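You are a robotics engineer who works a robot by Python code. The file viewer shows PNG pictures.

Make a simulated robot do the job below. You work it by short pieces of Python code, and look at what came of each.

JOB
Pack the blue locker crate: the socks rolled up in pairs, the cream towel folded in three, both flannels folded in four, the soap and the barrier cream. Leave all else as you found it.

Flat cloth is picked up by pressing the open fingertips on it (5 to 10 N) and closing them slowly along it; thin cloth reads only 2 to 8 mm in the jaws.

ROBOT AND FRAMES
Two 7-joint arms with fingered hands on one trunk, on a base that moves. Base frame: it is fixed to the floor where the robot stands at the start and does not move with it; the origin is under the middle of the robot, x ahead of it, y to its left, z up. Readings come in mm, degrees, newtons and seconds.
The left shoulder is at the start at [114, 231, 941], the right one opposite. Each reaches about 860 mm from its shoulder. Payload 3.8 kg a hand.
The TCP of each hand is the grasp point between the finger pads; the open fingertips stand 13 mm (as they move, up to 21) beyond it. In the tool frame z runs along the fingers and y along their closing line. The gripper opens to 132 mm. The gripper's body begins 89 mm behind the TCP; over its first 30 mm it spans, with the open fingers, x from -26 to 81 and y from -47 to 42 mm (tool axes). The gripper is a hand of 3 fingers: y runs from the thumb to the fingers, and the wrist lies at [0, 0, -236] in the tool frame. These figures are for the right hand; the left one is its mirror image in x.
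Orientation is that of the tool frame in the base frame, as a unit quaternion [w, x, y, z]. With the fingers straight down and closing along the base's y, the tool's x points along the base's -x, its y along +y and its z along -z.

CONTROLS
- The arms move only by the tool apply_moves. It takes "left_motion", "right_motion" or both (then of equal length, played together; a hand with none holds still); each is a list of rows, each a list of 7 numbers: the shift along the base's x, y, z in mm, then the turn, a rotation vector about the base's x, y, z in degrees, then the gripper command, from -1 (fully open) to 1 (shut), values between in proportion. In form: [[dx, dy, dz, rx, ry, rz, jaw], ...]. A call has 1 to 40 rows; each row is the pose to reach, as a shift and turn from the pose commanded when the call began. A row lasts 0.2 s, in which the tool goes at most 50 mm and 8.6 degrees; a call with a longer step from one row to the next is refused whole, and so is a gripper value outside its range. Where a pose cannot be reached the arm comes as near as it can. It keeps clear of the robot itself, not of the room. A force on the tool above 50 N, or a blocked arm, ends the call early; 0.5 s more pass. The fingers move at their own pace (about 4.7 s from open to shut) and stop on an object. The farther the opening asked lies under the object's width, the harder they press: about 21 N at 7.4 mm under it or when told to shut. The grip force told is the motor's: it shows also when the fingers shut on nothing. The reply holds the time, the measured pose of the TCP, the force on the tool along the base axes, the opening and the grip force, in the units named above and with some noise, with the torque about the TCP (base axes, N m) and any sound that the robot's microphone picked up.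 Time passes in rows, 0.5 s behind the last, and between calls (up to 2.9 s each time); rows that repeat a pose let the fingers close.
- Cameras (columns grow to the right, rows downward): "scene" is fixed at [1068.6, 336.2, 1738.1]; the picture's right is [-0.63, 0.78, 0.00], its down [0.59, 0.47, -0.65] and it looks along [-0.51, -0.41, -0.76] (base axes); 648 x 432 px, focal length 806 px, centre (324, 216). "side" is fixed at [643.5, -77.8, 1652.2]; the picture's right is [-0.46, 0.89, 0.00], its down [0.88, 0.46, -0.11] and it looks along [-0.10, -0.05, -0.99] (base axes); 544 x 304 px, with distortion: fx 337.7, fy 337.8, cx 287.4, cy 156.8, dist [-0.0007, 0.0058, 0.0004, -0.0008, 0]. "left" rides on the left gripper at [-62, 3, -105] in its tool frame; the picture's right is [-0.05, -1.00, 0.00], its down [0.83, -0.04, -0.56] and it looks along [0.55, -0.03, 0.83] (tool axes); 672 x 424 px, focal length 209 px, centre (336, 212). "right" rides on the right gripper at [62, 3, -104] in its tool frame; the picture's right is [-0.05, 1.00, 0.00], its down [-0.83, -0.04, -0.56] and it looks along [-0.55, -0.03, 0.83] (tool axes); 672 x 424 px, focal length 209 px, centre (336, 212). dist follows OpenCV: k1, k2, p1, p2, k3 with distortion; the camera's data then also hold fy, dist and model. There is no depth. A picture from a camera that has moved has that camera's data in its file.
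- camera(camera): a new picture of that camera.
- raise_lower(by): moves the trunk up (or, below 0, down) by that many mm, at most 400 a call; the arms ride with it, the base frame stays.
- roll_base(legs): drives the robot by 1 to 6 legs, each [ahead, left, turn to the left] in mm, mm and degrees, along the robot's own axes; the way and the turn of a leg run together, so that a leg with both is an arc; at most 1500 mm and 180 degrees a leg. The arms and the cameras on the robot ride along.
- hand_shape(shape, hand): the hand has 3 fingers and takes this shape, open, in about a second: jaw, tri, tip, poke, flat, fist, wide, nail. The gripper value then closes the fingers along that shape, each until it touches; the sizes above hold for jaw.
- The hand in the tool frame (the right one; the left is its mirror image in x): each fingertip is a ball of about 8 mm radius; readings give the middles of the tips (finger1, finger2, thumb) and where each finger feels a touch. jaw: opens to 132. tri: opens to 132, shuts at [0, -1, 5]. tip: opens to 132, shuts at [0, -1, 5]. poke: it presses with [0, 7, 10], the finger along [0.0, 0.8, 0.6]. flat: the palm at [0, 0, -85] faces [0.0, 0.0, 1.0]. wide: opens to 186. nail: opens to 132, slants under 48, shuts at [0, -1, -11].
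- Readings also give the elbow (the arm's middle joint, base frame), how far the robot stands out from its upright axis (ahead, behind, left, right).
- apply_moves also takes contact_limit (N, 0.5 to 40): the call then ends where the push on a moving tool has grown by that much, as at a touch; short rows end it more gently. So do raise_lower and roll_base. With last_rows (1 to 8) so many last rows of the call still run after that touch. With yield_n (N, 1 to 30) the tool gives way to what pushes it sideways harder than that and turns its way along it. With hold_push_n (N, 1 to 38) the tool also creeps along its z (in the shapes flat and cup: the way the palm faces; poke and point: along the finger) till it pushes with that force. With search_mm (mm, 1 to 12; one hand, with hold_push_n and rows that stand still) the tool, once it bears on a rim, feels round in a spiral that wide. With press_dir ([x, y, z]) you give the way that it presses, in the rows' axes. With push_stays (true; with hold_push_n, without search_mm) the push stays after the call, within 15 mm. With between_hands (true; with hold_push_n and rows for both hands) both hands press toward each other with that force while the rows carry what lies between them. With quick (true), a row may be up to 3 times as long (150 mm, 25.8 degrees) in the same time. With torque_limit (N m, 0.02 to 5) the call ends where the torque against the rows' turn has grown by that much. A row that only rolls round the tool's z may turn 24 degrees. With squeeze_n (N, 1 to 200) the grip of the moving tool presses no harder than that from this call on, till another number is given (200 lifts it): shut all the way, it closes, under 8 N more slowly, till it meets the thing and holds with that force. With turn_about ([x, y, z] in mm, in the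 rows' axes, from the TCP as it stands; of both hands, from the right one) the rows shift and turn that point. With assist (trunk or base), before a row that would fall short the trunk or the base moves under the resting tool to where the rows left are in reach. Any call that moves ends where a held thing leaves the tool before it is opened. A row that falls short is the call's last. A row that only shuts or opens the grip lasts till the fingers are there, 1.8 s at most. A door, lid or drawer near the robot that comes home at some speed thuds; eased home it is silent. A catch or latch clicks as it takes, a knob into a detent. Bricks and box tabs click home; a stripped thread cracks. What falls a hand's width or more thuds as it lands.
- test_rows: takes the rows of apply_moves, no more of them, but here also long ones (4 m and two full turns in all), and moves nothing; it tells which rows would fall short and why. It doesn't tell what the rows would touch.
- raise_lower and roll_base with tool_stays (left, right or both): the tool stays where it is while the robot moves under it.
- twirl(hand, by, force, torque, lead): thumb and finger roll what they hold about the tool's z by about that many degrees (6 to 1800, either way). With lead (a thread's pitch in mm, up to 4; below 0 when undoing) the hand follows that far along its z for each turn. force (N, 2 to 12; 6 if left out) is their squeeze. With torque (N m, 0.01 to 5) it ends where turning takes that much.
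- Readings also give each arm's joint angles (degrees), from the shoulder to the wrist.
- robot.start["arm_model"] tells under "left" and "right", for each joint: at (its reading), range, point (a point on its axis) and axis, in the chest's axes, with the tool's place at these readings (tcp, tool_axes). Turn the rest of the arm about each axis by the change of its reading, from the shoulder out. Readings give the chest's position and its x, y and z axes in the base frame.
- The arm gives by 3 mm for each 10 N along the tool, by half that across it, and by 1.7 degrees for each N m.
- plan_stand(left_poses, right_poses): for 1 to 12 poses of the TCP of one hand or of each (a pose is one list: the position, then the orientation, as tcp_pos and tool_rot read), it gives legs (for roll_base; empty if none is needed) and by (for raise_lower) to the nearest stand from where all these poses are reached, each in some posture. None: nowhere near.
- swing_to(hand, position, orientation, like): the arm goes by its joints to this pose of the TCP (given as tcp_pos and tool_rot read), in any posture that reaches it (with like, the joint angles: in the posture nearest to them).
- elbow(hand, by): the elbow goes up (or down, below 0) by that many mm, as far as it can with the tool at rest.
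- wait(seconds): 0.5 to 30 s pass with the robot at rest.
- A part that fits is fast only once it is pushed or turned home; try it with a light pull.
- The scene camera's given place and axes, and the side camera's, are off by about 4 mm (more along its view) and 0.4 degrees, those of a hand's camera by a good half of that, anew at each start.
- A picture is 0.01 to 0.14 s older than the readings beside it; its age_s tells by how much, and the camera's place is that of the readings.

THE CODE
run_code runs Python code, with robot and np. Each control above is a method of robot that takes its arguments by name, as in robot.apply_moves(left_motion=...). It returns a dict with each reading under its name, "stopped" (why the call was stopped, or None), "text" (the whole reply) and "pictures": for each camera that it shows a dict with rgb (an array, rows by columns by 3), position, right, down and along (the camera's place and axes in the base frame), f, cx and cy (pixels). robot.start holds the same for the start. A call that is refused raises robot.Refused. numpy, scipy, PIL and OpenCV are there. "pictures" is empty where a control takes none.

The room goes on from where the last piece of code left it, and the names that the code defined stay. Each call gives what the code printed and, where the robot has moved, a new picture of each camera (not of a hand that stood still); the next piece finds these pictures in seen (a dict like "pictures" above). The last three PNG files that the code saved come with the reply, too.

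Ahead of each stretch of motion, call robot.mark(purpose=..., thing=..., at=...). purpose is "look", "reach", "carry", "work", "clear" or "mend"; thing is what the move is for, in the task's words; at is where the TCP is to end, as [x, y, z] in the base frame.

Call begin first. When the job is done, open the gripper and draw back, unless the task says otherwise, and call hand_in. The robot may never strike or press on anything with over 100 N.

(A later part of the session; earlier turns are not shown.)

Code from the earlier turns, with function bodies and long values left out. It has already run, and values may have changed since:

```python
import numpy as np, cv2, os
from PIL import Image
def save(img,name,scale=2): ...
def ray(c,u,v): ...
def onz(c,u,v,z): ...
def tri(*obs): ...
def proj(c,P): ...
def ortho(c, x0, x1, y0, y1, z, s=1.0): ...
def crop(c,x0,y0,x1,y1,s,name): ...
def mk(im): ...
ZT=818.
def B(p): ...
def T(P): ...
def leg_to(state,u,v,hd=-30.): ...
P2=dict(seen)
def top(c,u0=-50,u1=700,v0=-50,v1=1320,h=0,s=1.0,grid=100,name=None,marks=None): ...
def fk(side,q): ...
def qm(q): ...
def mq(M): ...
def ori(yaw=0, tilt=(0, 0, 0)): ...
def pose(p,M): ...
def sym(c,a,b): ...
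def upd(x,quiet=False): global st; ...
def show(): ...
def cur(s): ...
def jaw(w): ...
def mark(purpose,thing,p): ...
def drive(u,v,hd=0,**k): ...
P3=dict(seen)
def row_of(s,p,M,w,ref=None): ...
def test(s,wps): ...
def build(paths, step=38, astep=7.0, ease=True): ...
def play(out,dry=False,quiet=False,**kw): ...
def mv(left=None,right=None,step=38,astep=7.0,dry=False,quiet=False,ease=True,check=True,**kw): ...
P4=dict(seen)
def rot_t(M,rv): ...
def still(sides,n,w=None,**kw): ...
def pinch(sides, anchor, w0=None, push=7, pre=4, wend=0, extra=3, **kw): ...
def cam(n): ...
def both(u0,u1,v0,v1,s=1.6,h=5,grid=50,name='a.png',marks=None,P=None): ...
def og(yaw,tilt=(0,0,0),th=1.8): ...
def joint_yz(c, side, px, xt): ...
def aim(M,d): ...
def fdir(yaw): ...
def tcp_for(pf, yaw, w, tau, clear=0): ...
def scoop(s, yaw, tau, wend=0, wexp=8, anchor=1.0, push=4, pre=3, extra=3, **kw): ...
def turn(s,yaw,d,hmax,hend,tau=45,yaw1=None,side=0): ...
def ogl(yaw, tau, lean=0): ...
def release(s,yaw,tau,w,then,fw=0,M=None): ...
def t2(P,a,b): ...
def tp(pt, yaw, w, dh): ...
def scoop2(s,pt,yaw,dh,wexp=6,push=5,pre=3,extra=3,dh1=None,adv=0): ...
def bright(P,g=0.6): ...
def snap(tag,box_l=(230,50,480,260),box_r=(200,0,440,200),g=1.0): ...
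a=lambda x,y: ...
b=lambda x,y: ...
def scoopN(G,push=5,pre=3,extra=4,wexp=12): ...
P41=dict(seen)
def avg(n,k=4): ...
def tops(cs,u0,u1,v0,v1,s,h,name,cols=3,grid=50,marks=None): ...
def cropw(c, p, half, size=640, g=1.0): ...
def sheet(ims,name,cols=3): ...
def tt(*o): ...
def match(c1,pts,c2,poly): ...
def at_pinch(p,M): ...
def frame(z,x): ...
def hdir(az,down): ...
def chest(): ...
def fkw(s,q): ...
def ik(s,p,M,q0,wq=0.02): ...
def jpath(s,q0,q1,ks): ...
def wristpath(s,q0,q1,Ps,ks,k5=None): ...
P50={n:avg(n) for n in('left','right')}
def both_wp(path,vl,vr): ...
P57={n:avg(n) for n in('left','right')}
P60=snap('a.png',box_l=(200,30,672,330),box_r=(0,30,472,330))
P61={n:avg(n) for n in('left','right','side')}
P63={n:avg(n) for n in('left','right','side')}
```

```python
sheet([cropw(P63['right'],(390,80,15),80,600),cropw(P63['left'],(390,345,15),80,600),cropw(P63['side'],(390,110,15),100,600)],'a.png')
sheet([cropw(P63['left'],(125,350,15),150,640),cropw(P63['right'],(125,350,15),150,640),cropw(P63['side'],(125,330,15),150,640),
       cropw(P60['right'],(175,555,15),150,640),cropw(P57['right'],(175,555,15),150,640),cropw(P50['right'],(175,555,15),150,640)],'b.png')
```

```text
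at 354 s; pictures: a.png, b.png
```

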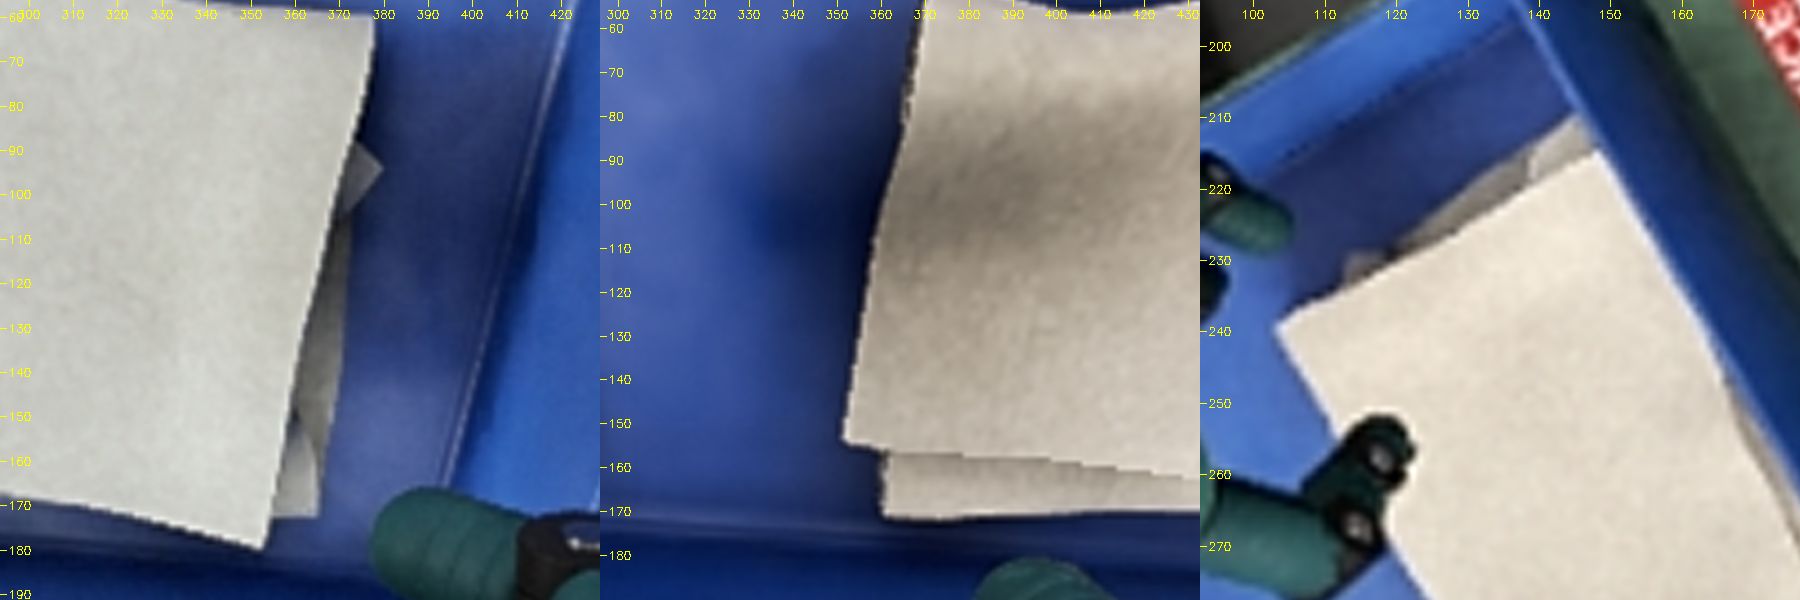

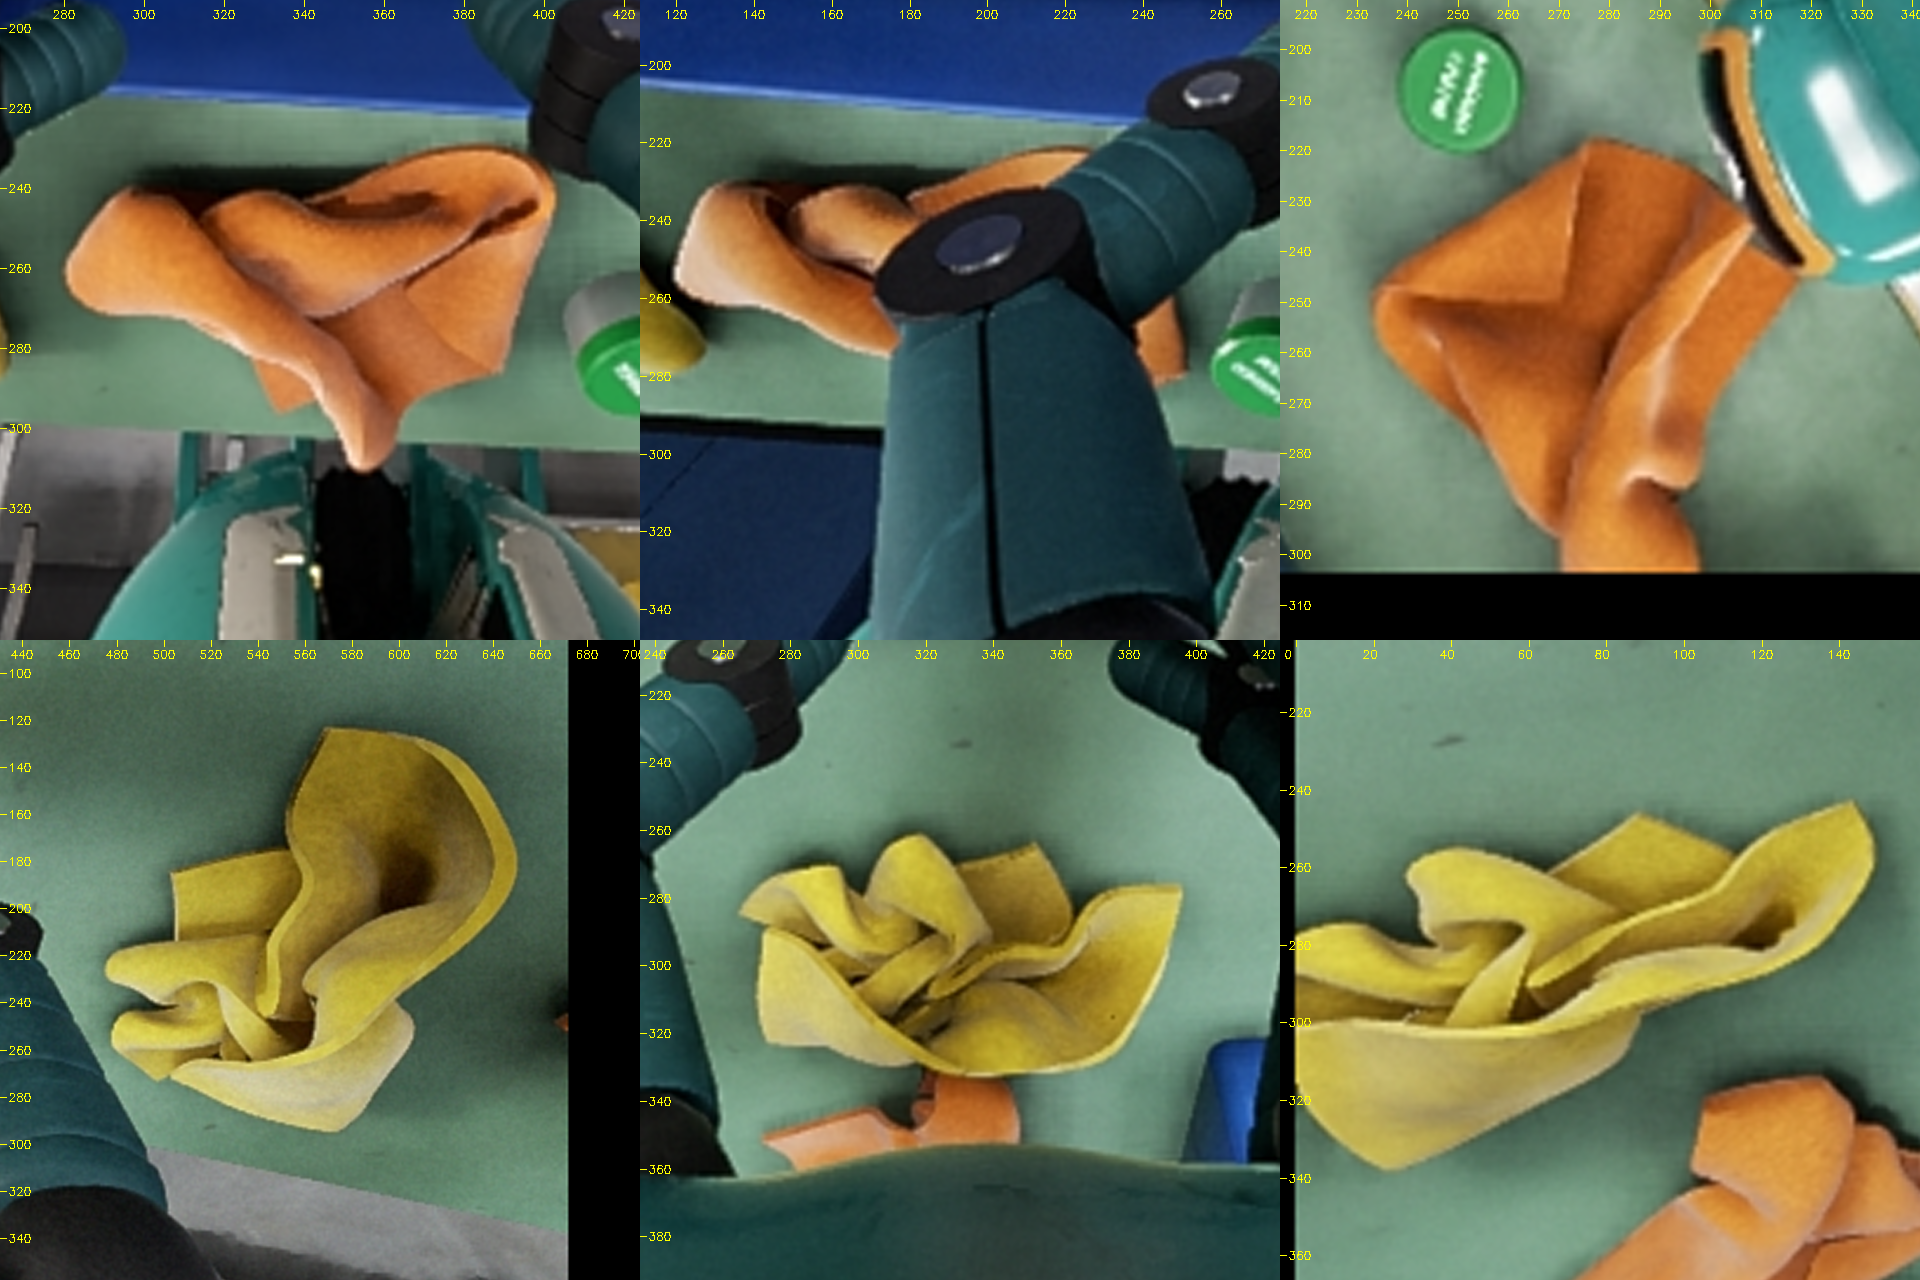

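```python
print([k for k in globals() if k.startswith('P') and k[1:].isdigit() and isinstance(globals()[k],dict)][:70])
cands=[]
for k in range(0,64):
    P=globals().get('P%d'%k)
    if not isinstance(P,dict): continue
    for n,c in P.items():
        if not isinstance(c,dict) or 'rgb' not in c: continue
        p=B((125,350,20)); d=(p-c['position'])@c['along']
        if d<50: continue
        uv=proj(c,p)[0]; H,W=c['rgb'].shape[:2]
        if 10<uv[0]<W-10 and 10<uv[1]<H-5:
            x,y=int(uv[0]),int(uv[1]); r_=int(140*c['f']/d); sub=c['rgb'][max(0,y-r_):y+r_,max(0,x-r_):x+r_].astype(int)
            m=((sub[...,0]-sub[...,2]>70)&(sub[...,0]>1.35*sub[...,1])).sum()
            cands.append((m,k,n,np.round(T(c['position']))))
cands.sort(key=lambda a:-a[0])
for c in cands[:14]: print(c)
sheet([cropw(globals()['P%d'%k][n],(125,350,20),140,640) for m,k,n,_ in cands[:6]],'a.png')
```

```text
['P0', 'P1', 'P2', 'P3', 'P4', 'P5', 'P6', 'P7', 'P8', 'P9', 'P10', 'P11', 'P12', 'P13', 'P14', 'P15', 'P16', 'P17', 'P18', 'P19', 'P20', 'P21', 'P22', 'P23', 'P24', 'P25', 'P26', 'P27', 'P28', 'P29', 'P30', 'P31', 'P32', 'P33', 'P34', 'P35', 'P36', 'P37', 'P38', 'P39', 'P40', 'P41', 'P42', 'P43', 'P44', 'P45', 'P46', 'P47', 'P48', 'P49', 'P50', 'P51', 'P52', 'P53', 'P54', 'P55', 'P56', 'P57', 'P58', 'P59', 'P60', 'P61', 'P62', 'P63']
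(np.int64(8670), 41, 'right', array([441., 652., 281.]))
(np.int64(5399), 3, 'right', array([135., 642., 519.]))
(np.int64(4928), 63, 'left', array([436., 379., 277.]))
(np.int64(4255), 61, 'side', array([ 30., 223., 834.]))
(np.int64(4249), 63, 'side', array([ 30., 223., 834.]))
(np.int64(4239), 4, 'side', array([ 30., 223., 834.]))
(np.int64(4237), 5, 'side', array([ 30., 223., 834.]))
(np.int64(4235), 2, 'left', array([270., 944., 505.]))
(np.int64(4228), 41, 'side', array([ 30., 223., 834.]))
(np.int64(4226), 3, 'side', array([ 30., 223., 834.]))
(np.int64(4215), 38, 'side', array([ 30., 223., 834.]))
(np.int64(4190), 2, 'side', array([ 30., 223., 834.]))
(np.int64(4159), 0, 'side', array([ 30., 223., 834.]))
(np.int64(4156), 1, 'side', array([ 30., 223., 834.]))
at 354 s; pictures: a.png
```

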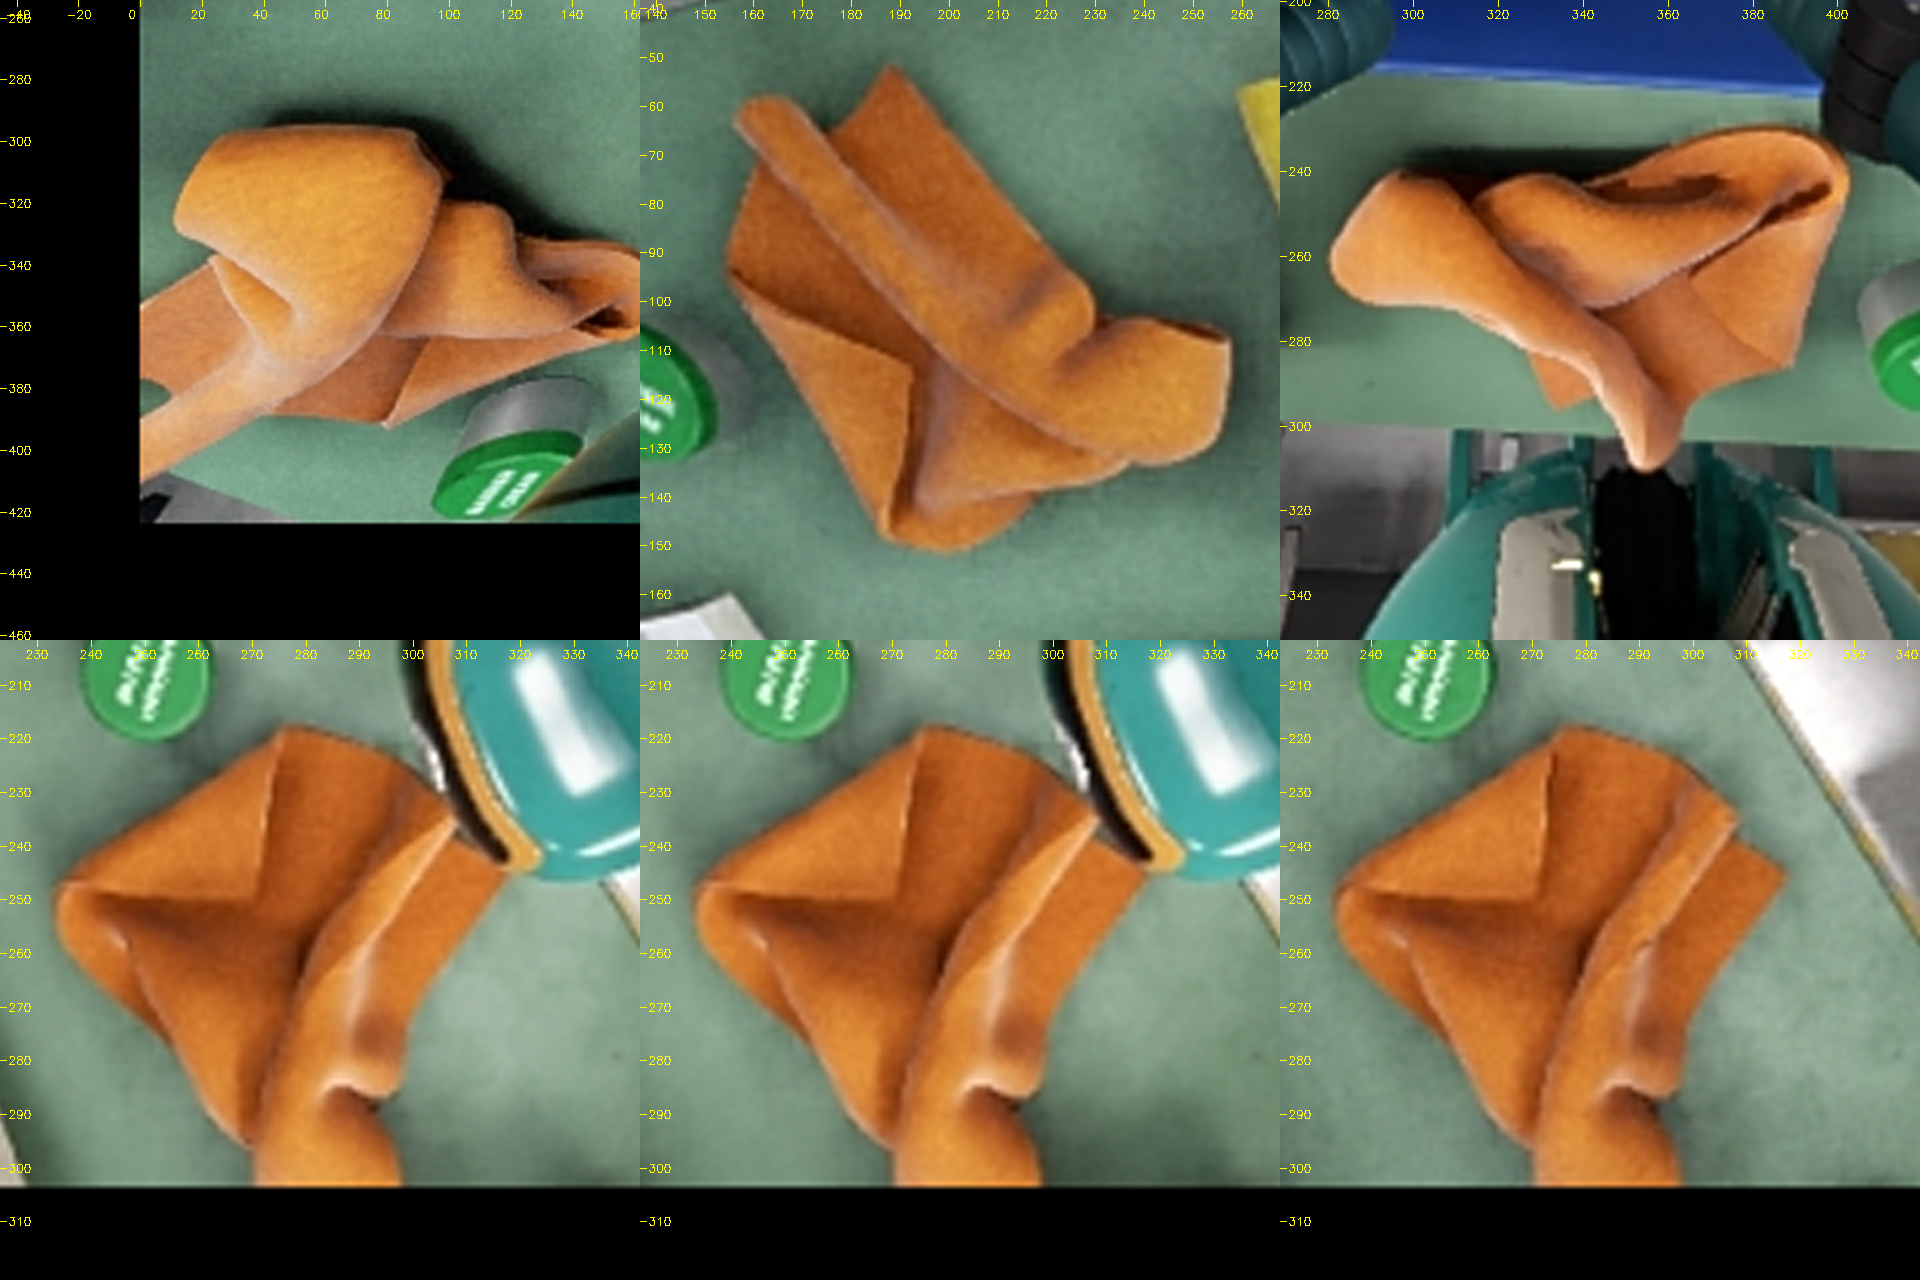

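```python
sd=P4['side']
print('A',tt((sd,270.5,250.5),(P3['right'],192.5,113.5),(P63['left'],366,266),(P41['right'],95,362)))
print('B',tt((sd,317.5,245),(P3['right'],188,52),(P63['left'],334.5,295.5)))
print('fold1',tt((sd,275,218),(P3['right'],154.5,94),(P63['left'],389,286),(P41['right'],80,393)))
print('ridge',tt((sd,306,234),(P3['right'],159,60),(P63['left'],355,309)))
print('fold2',tt((sd,236,248),(P3['right'],187,146),(P63['left'],402,241)))
cands=[]
for k in range(0,64):
    P=globals().get('P%d'%k)
    for n,c in P.items():
        if not isinstance(c,dict) or 'rgb' not in c: continue
        p=B((175,555,20)); d=(p-c['position'])@c['along']
        if d<50: continue
        uv=proj(c,p)[0]; H,W=c['rgb'].shape[:2]
        if 10<uv[0]<W-10 and 10<uv[1]<H-5:
            x,y=int(uv[0]),int(uv[1]); r_=int(140*c['f']/d); sub=c['rgb'][max(0,y-r_):y+r_,max(0,x-r_):x+r_].astype(int)
            m=((sub[...,0]-sub[...,2]>60)&(sub[...,0]<1.3*sub[...,1])).sum()
            cands.append((m,k,n,np.round(T(c['position']))))
cands.sort(key=lambda a:-a[0])
for c in cands[:14]: print(c)
sel=[(3,'right'),(3,'left'),(2,'right'),(41,'right'),(61,'left'),(60,'right')]
sheet([cropw(globals()['P%d'%k][n],(175,555,20),135,640) for k,n in sel],'a.png')
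```

```text
A (array([138.6, 311.5,  12.2]), [3.8, 2.0, 3.2, 4.1])
B (array([ 36.5, 364.6,   3.4]), [1.6, 0.6, 1.1])
fold1 (array([ 88. , 255.7,  14.4]), [1.5, 2.7, 2.1, 5.4])
ridge (array([ 43.6, 323.4,  37.8]), [1.6, 1.4, 1.4])
fold2 (array([202.2, 260.4,  11.7]), [5.1, 3.9, 4.7])
(np.int64(14648), 60, 'right', array([323., 740., 263.]))
(np.int64(9600), 38, 'left', array([349., 354., 317.]))
(np.int64(7275), 50, 'right', array([408., 852., 504.]))
(np.int64(7043), 61, 'left', array([370., 414., 264.]))
(np.int64(6557), 17, 'left', array([400., 984., 115.]))
(np.int64(6290), 57, 'right', array([199., 853., 213.]))
(np.int64(6070), 40, 'left', array([466., 317., 283.]))
(np.int64(5914), 56, 'right', array([172., 865., 213.]))
(np.int64(5611), 63, 'right', array([438., 115., 278.]))
(np.int64(5511), 51, 'right', array([148., 851., 233.]))
(np.int64(5173), 44, 'left', array([ 274., 1099.,  297.]))
(np.int64(4534), 8, 'right', array([182., 974., 273.]))
(np.int64(4352), 3, 'right', array([135., 642., 519.]))
(np.int64(4311), 14, 'left', array([ 416., 1122.,  184.]))
at 354 s; pictures: a.png
```

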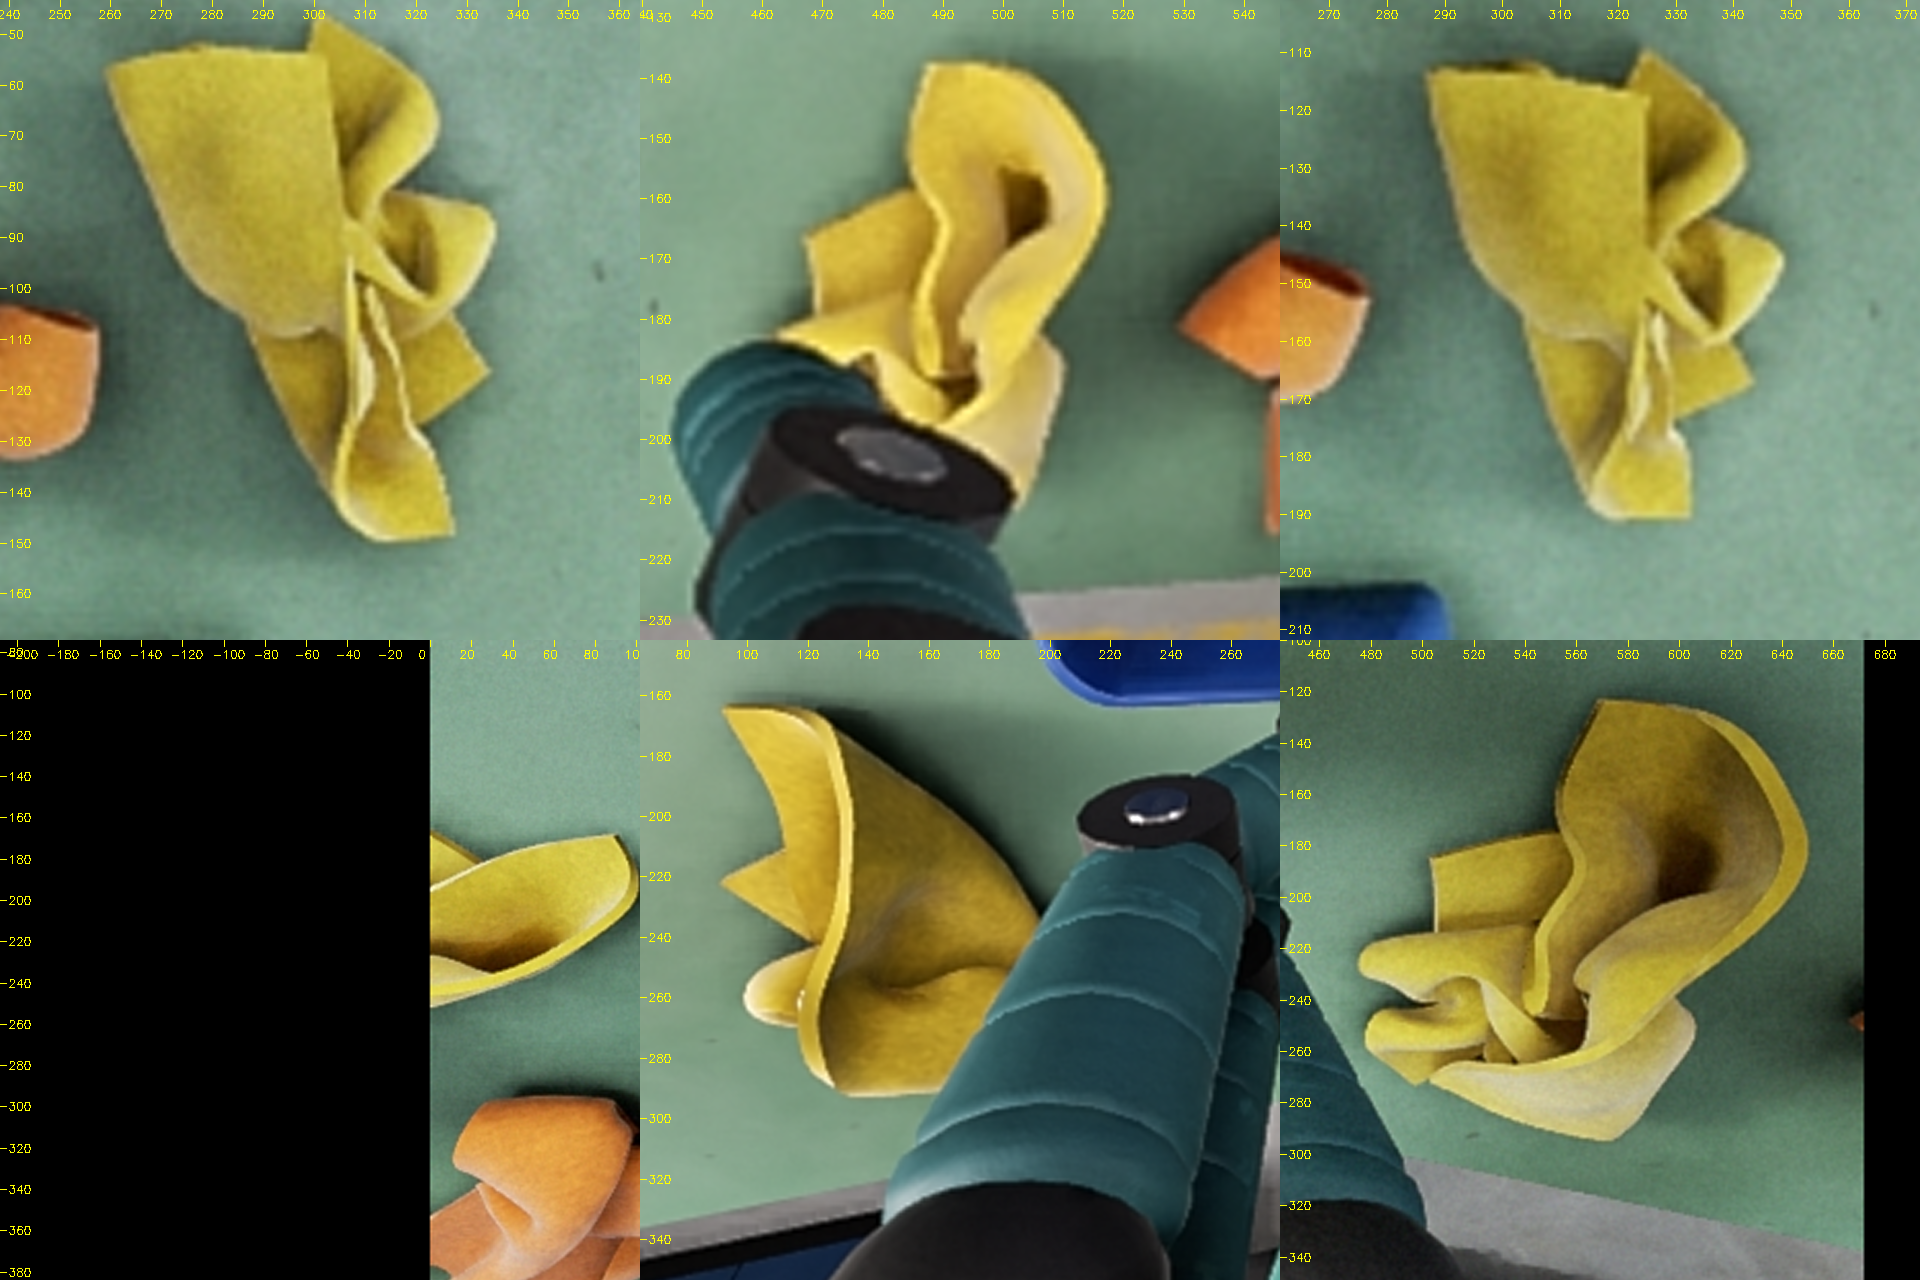

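```python
r3,l3,r2,l61,r60,r57,r50=P3['right'],P3['left'],P2['right'],P61['left'],P60['right'],P57['right'],P50['right']
print('Y1',tt((r3,327.5,148.5),(l3,487.5,137.5),(r2,332.5,190.5),(l61,92,164),(r60,570,123),(r57,395.5,276)))
print('Y2',tt((r3,334.5,116.5),(l3,467,166.5),(r2,343.5,167),(l61,91.5,222),(r60,503,185),(r57,352,263.5)))
print('Y4',tt((r3,302.5,54),(r2,325.5,117.5),(r60,502,270),(r57,272,289.5)))
print('Y5',tt((r3,300.5,47),(r2,325,109.5),(r60,498,273),(r57,265,285)))
print('Y3',tt((r3,259,57),(r2,287,113.5),(r60,575,294.5),(r57,272,323)))
rim60=[(570,123),(590,124),(610,128),(630,143),(645,165),(647,182),(638,203),(620,222),(595,241),(572,259),(555,265),(530,266),(502,270)]
rim3=[(327.5,148.5),(314,149.5),(307,146),(304.5,139),(306,128),(307,110),(307.5,95),(305.5,85),(304,70),(302.5,54)]
match(r60,rim60,r3,rim3)
```

```text
Y1 (array([279. , 588.3,   3.6]), [1.5, 1.5, 2.7, 4.2, 4.7, 1.6])
Y2 (array([212.3, 621.1,   5. ]), [1.1, 1.6, 2.2, 3.8, 3.5, 1.5])
Y4 (array([ 89.4, 585.2,  16.2]), [0.6, 1.6, 2.8, 0.9])
Y5 (array([ 75.8, 584.1,   7.8]), [2.1, 1.0, 2.0, 0.2])
Y3 (array([ 74.8, 503.6,  24. ]), [2.1, 2.1, 2.4, 1.8])
(570, 123) [ 253.   523.4 -113.4] 0.2
(590, 124) [276.1 582.7  14.6] 0.0
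(610, 128) [273.4 569.6  17.5] 0.2
(630, 143) [266.6 566.3  38.5] 0.0
(645, 165) [248.5 545.5  35.6] 0.0
(647, 182) [254.4 582.6  87.6] 0.0
(638, 203) [225.8 553.6  60.4] 0.2
(620, 222) [210.9 561.1  67.3] 0.4
(595, 241) [191.5 568.7  70.1] 0.2
(572, 259) [170.3 576.5  72.7] 0.2
(555, 265) [155.8 580.9  67.5] 0.2
(530, 266) [127.8 581.   42.7] 0.2
(502, 270) [ 88.7 585.8  14.4] 3.2
at 354 s; pictures: none, as the robot has not moved
```

```python
mark('reach','yellow flannel',(268,572,75))
drive(-205,610)
MRw=rot_t(og(-90,th=8),(48,0,0))
mv(left=[((272,574,95),og(-100,th=-4),32)],right=[((255,425,200),MRw,34)])
P64={n:avg(n) for n in('left','right')}
sheet([cropw(P64['left'],(255,575,15),70,800),cropw(P64['right'],(240,575,15),110,800)],'a.png',cols=2)
```

```text
t 358.0 stopped None | base [-202.9  610. ] -0.3 chest z 1165.6
  left [326.6 692.1 171.6] z [  -0.    1. -100.] y [ -0. 100.   1.] w 51.3 gf 0.0 F [-0.4  0.  -0.8] q [ 126.   41. -114.   81.  -55.   68.  -39.]
  right [329.2 425.3 175.5] z [  -0.   -0. -100.] y [ 13. -99.   0.] w 50.2 gf 0.1 F [ 0.  -0.2  0. ] q [  88.   52.  -56.   86.   87. -102.  133.]
   > stops so far: 1
16 rows: every row is in reach
t 361.8 stopped None | base [-202.9  610.1] -0.3 chest z 1165.6
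  left [271.8 573.6  95.3] z [  -7.    1. -100.] y [ 98. -17.  -7.] w 31.3 gf 0.1 F [-0.3 -0.1 -0.9] q [ 114.   26.  -99.   76.  -67.   72. -122.]
  right [254.6 424.4 200.5] z [ 14.  74. -66.] y [ 99. -11.  10.] w 33.9 gf 0.0 F [ 0.  -0.4 -0.1] q [ 48.  74. -23. 110. 114. -66.  40.]
   > left joints allow a turn about the tool's z of: [50.0, -320.0]
   > right joints allow a turn about the tool's z of: [140.0, -220.0]
   > stops so far: 1
at 362 s; pictures: scene, right, left, side, a.png
```

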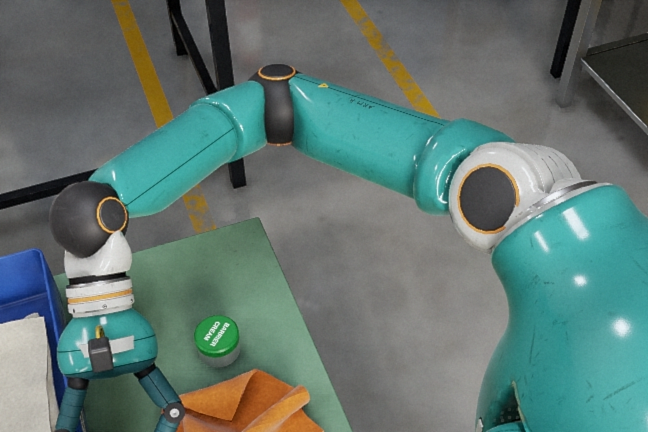

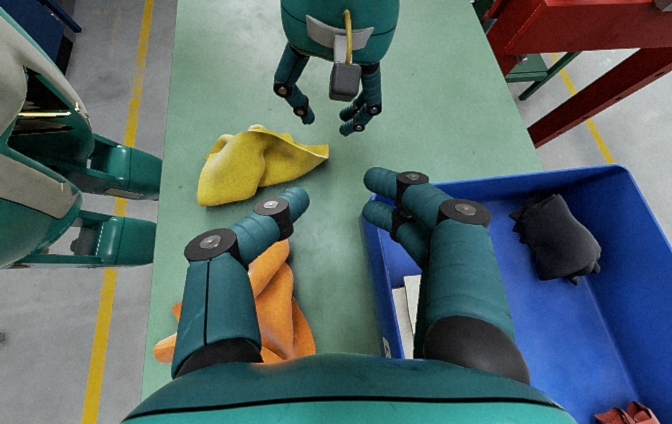

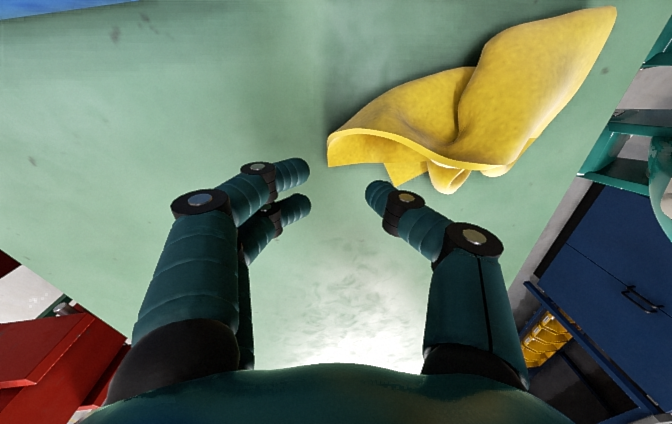

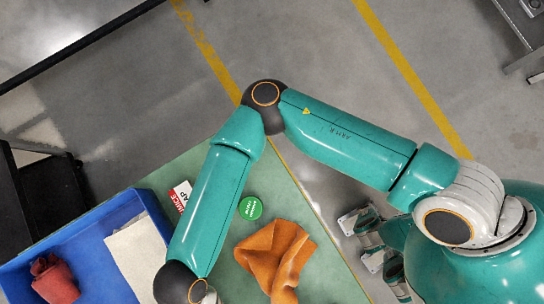

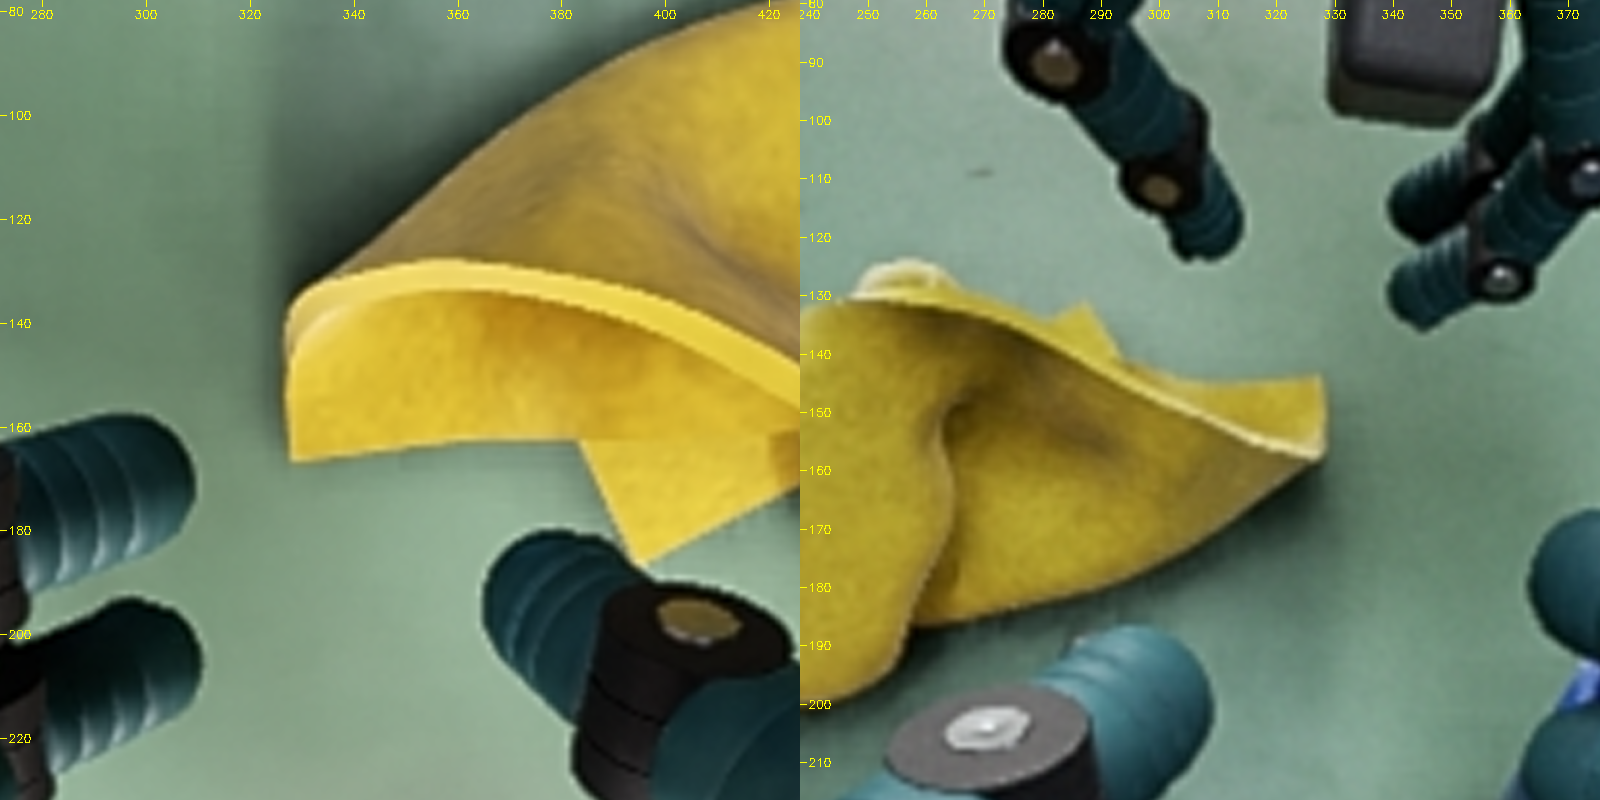

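```python
cl,cr=P64['left'],P64['right']
print('Y1',tt((cl,328,166.5),(cr,327.5,143.5)),T(onz(cl,328,166.5,ZT+7)))
print('Y2',tt((cl,395,187),(cr,287.5,131)),T(onz(cl,395,187,ZT+7)))
for p in [(327,155),(328,143),(345,164),(365,162.5),(385,162.5)]: print(p,[np.round(T(onz(cl,*p,ZT+h))) for h in (7,15,25)])
rimL=[(328,155),(329,143),(333,136),(345,131.5),(360,131),(380,134),(400,140),(425,152),(450,162),(480,166),(503,166)]
match(cl,rimL,r3,[(327.5,148.5),(314,149.5),(307,146),(304.5,139),(306,128),(307,110),(307.5,95),(305.5,85),(304,70),(302.5,54)])
match(cl,rimL[:8],r60,rim60)
```

```text
Y1 (array([275.6, 589.4,  -0.5]), [0.1, 0.1]) [275.5 586.4   7. ]
Y2 (array([209.9, 618.3,   5.6]), [2.1, 2.1]) [208.8 619.6   7. ]
(327, 155) [array([275., 575.,   7.]), array([275., 572.,  15.]), array([274., 569.,  25.])]
(328, 143) [array([272., 564.,   7.]), array([272., 562.,  15.]), array([272., 559.,  25.])]
(345, 164) [array([259., 586.,   7.]), array([259., 583.,  15.]), array([260., 579.,  25.])]
(365, 162.5) [array([239., 588.,   7.]), array([241., 585.,  15.]), array([242., 580.,  25.])]
(385, 162.5) [array([220., 591.,   7.]), array([222., 587.,  15.]), array([224., 583.,  25.])]
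(328, 155) [273.7 571.8  16.9] 0.0
(329, 143) [271.4 560.9  19. ] 0.4
(333, 136) [267.3 554.4  23.6] 0.0
(345, 131.5) [258.  549.3  35.9] 0.2
(360, 131) [248.4 547.9  47.1] 0.2
(380, 134) [236.5 549.3  56.8] 0.2
(400, 140) [223.2 554.6  58.4] 0.0
(425, 152) [209.4 561.8  68.1] 0.0
(450, 162) [196.1 567.7  76.2] 0.0
(480, 166) [172.  575.9  71.9] 0.0
(503, 166) [151.1 581.1  66.9] 0.2
(328, 155) [273.9 576.8   2.1] 0.0
(329, 143) [271.3 569.6 -12. ] 0.0
(333, 136) [267.  557.4  11.8] 0.2
(345, 131.5) [257.5 551.3  27.5] 0.2
(360, 131) [247.7 549.1  42. ] 0.2
(380, 134) [235.7 550.3  52.9] 0.2
(400, 140) [224.1 553.9  60.8] 0.2
(425, 152) [209.3 561.9  67.9] 0.0
at 362 s; pictures: none, as the robot has not moved
```

```python
pt=(246,571); p,M,t=tp(pt,-100,28,6); print(p,t)
mark('reach','yellow flannel',p)
mv(left=[(p+[3,4,32],M,28),(p+[0,0,3],M,28,12)],step=22,quiet=True)
Pa=cam('left')
scoop2('left',pt,-100,6,wexp=4,push=5)
P65={n:avg(n) for n in('left','right')}
sheet([cropw(Pa,(255,572,12),55,620),cropw(P65['left'],(255,572,12),55,620),cropw(P65['right'],(245,572,20),70,620)],'a.png',cols=3)
```

```text
[268.1 567.1  17.9] -6.27486759454568
6 rows: every row is in reach
t 366.1 stopped None | base [-202.9  610.1] -0.3 chest z 1165.7
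  left [257.1 569.2  18.2] z [-24.   4. -97.] y [ 96. -16. -24.] w 0.0 gf 20.5 F [ 0.1 -0.2  3.1] q [ 105.   17. -100.   61.  -64.   76. -131.]
  right [254.5 424.6 200.2] z [ 14.  74. -66.] y [ 99. -11.  10.] w 33.9 gf 0.1 F [-0.1 -0.2  0.1] q [ 48.  74. -23. 109. 114. -66.  40.]
   > left_touch: [-, [8.2, 6.4, 15.8], -]
   > left joints allow a turn about the tool's z of: [40.0, -320.0]
   > stops so far: 1
[[-12.3, 5.4, 6.0], [12.5, 7.2, 5.6], [0.0, -10.8, 4.9]]
at 366 s; pictures: scene, left, side, a.png
```

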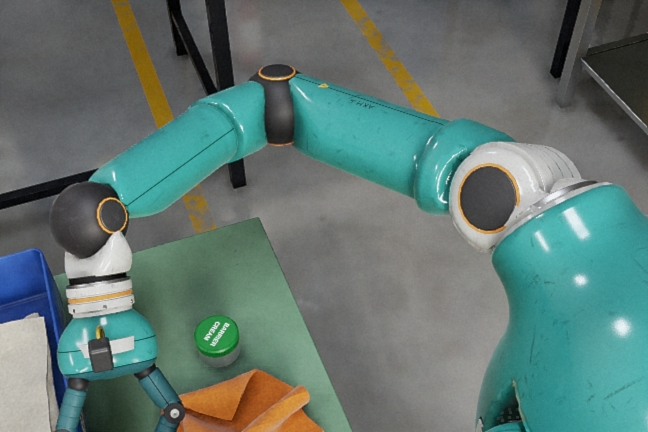

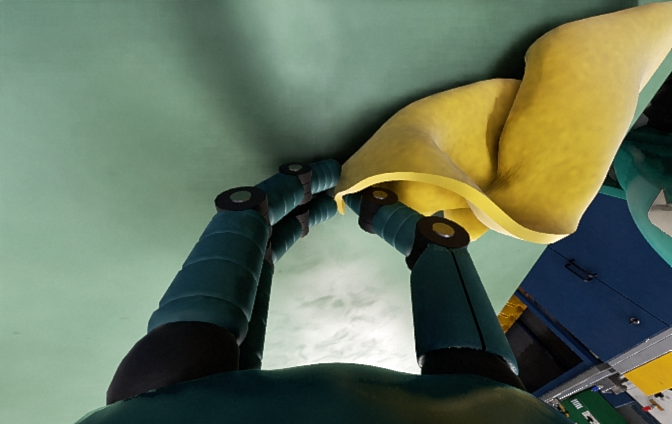

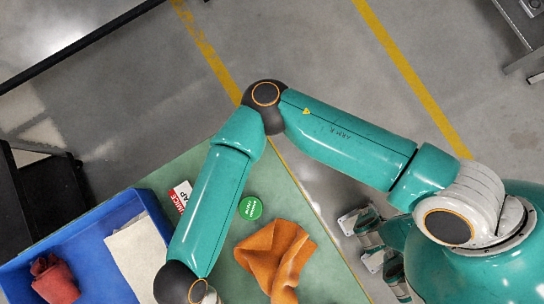

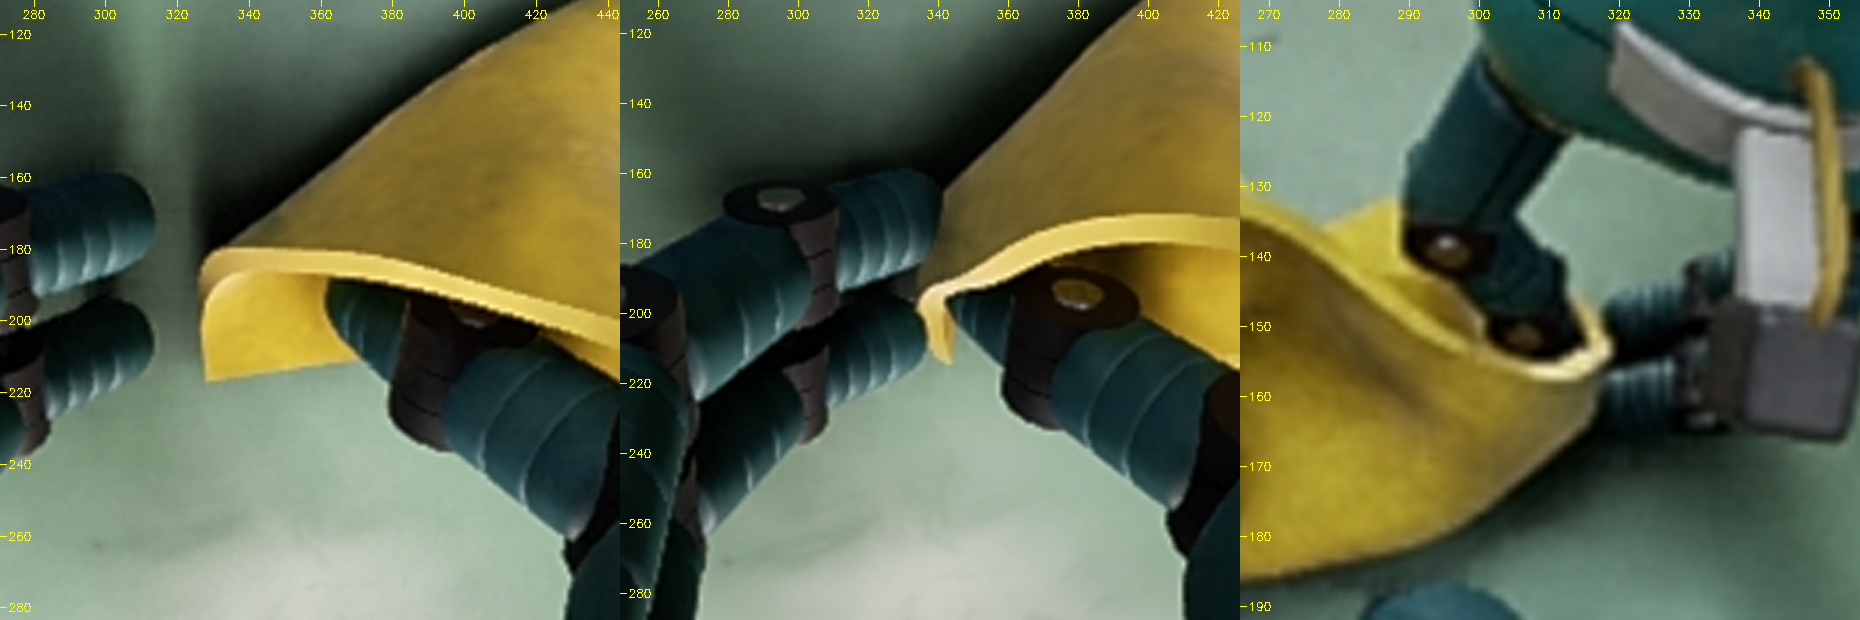

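```python
mark('work','yellow flannel',(270,690,440))
mv(left=[((255,585,80),og(-98,th=-8),0,20),((245,625,220),og(-94,th=2),0,28),((258,665,350),og(-90,th=10),0,28),((270,690,440),og(-90,th=16),0,22)],
   right=[((255,425,200),MRw,34),((255,425,200),MRw,34),((255,435,215),rot_t(og(-90,th=8),(56,0,0)),34),((255,450,230),rot_t(og(-90,th=8),(64,0,0)),34)])
upd(robot.wait(seconds=2.0),quiet=True)
P66={n:cam(n) for n in('left','right')}
Image.fromarray(np.hstack([np.array(Image.fromarray(P66[n]['rgb']).resize((940,593),Image.LANCZOS)) for n in P66])).save('a.png')
```

```text
19 rows: every row is in reach
t 370.4 stopped None | base [-202.9  610.1] -0.3 chest z 1165.9
  left [269.4 690.4 438.8] z [ 28.  -0. -96.] y [96. -0. 28.] w 0.0 gf 20.8 F [-0.5 -0.2 -1.5] q [ 143.   54.  -91.   87.  -62.   92. -118.]
  right [255.6 450.  229.7] z [ 14.  89. -44.] y [ 99. -13.   6.] w 33.9 gf 0.1 F [-0.2 -0.5  0.1] q [ 42.  69. -18. 108. 124. -60.  35.]
   > left joints allow a turn about the tool's z of: [60.0, -310.0]
   > right joints allow a turn about the tool's z of: [170.0, -220.0]
   > stops so far: 1
at 373 s; pictures: scene, right, left, side, a.png
```

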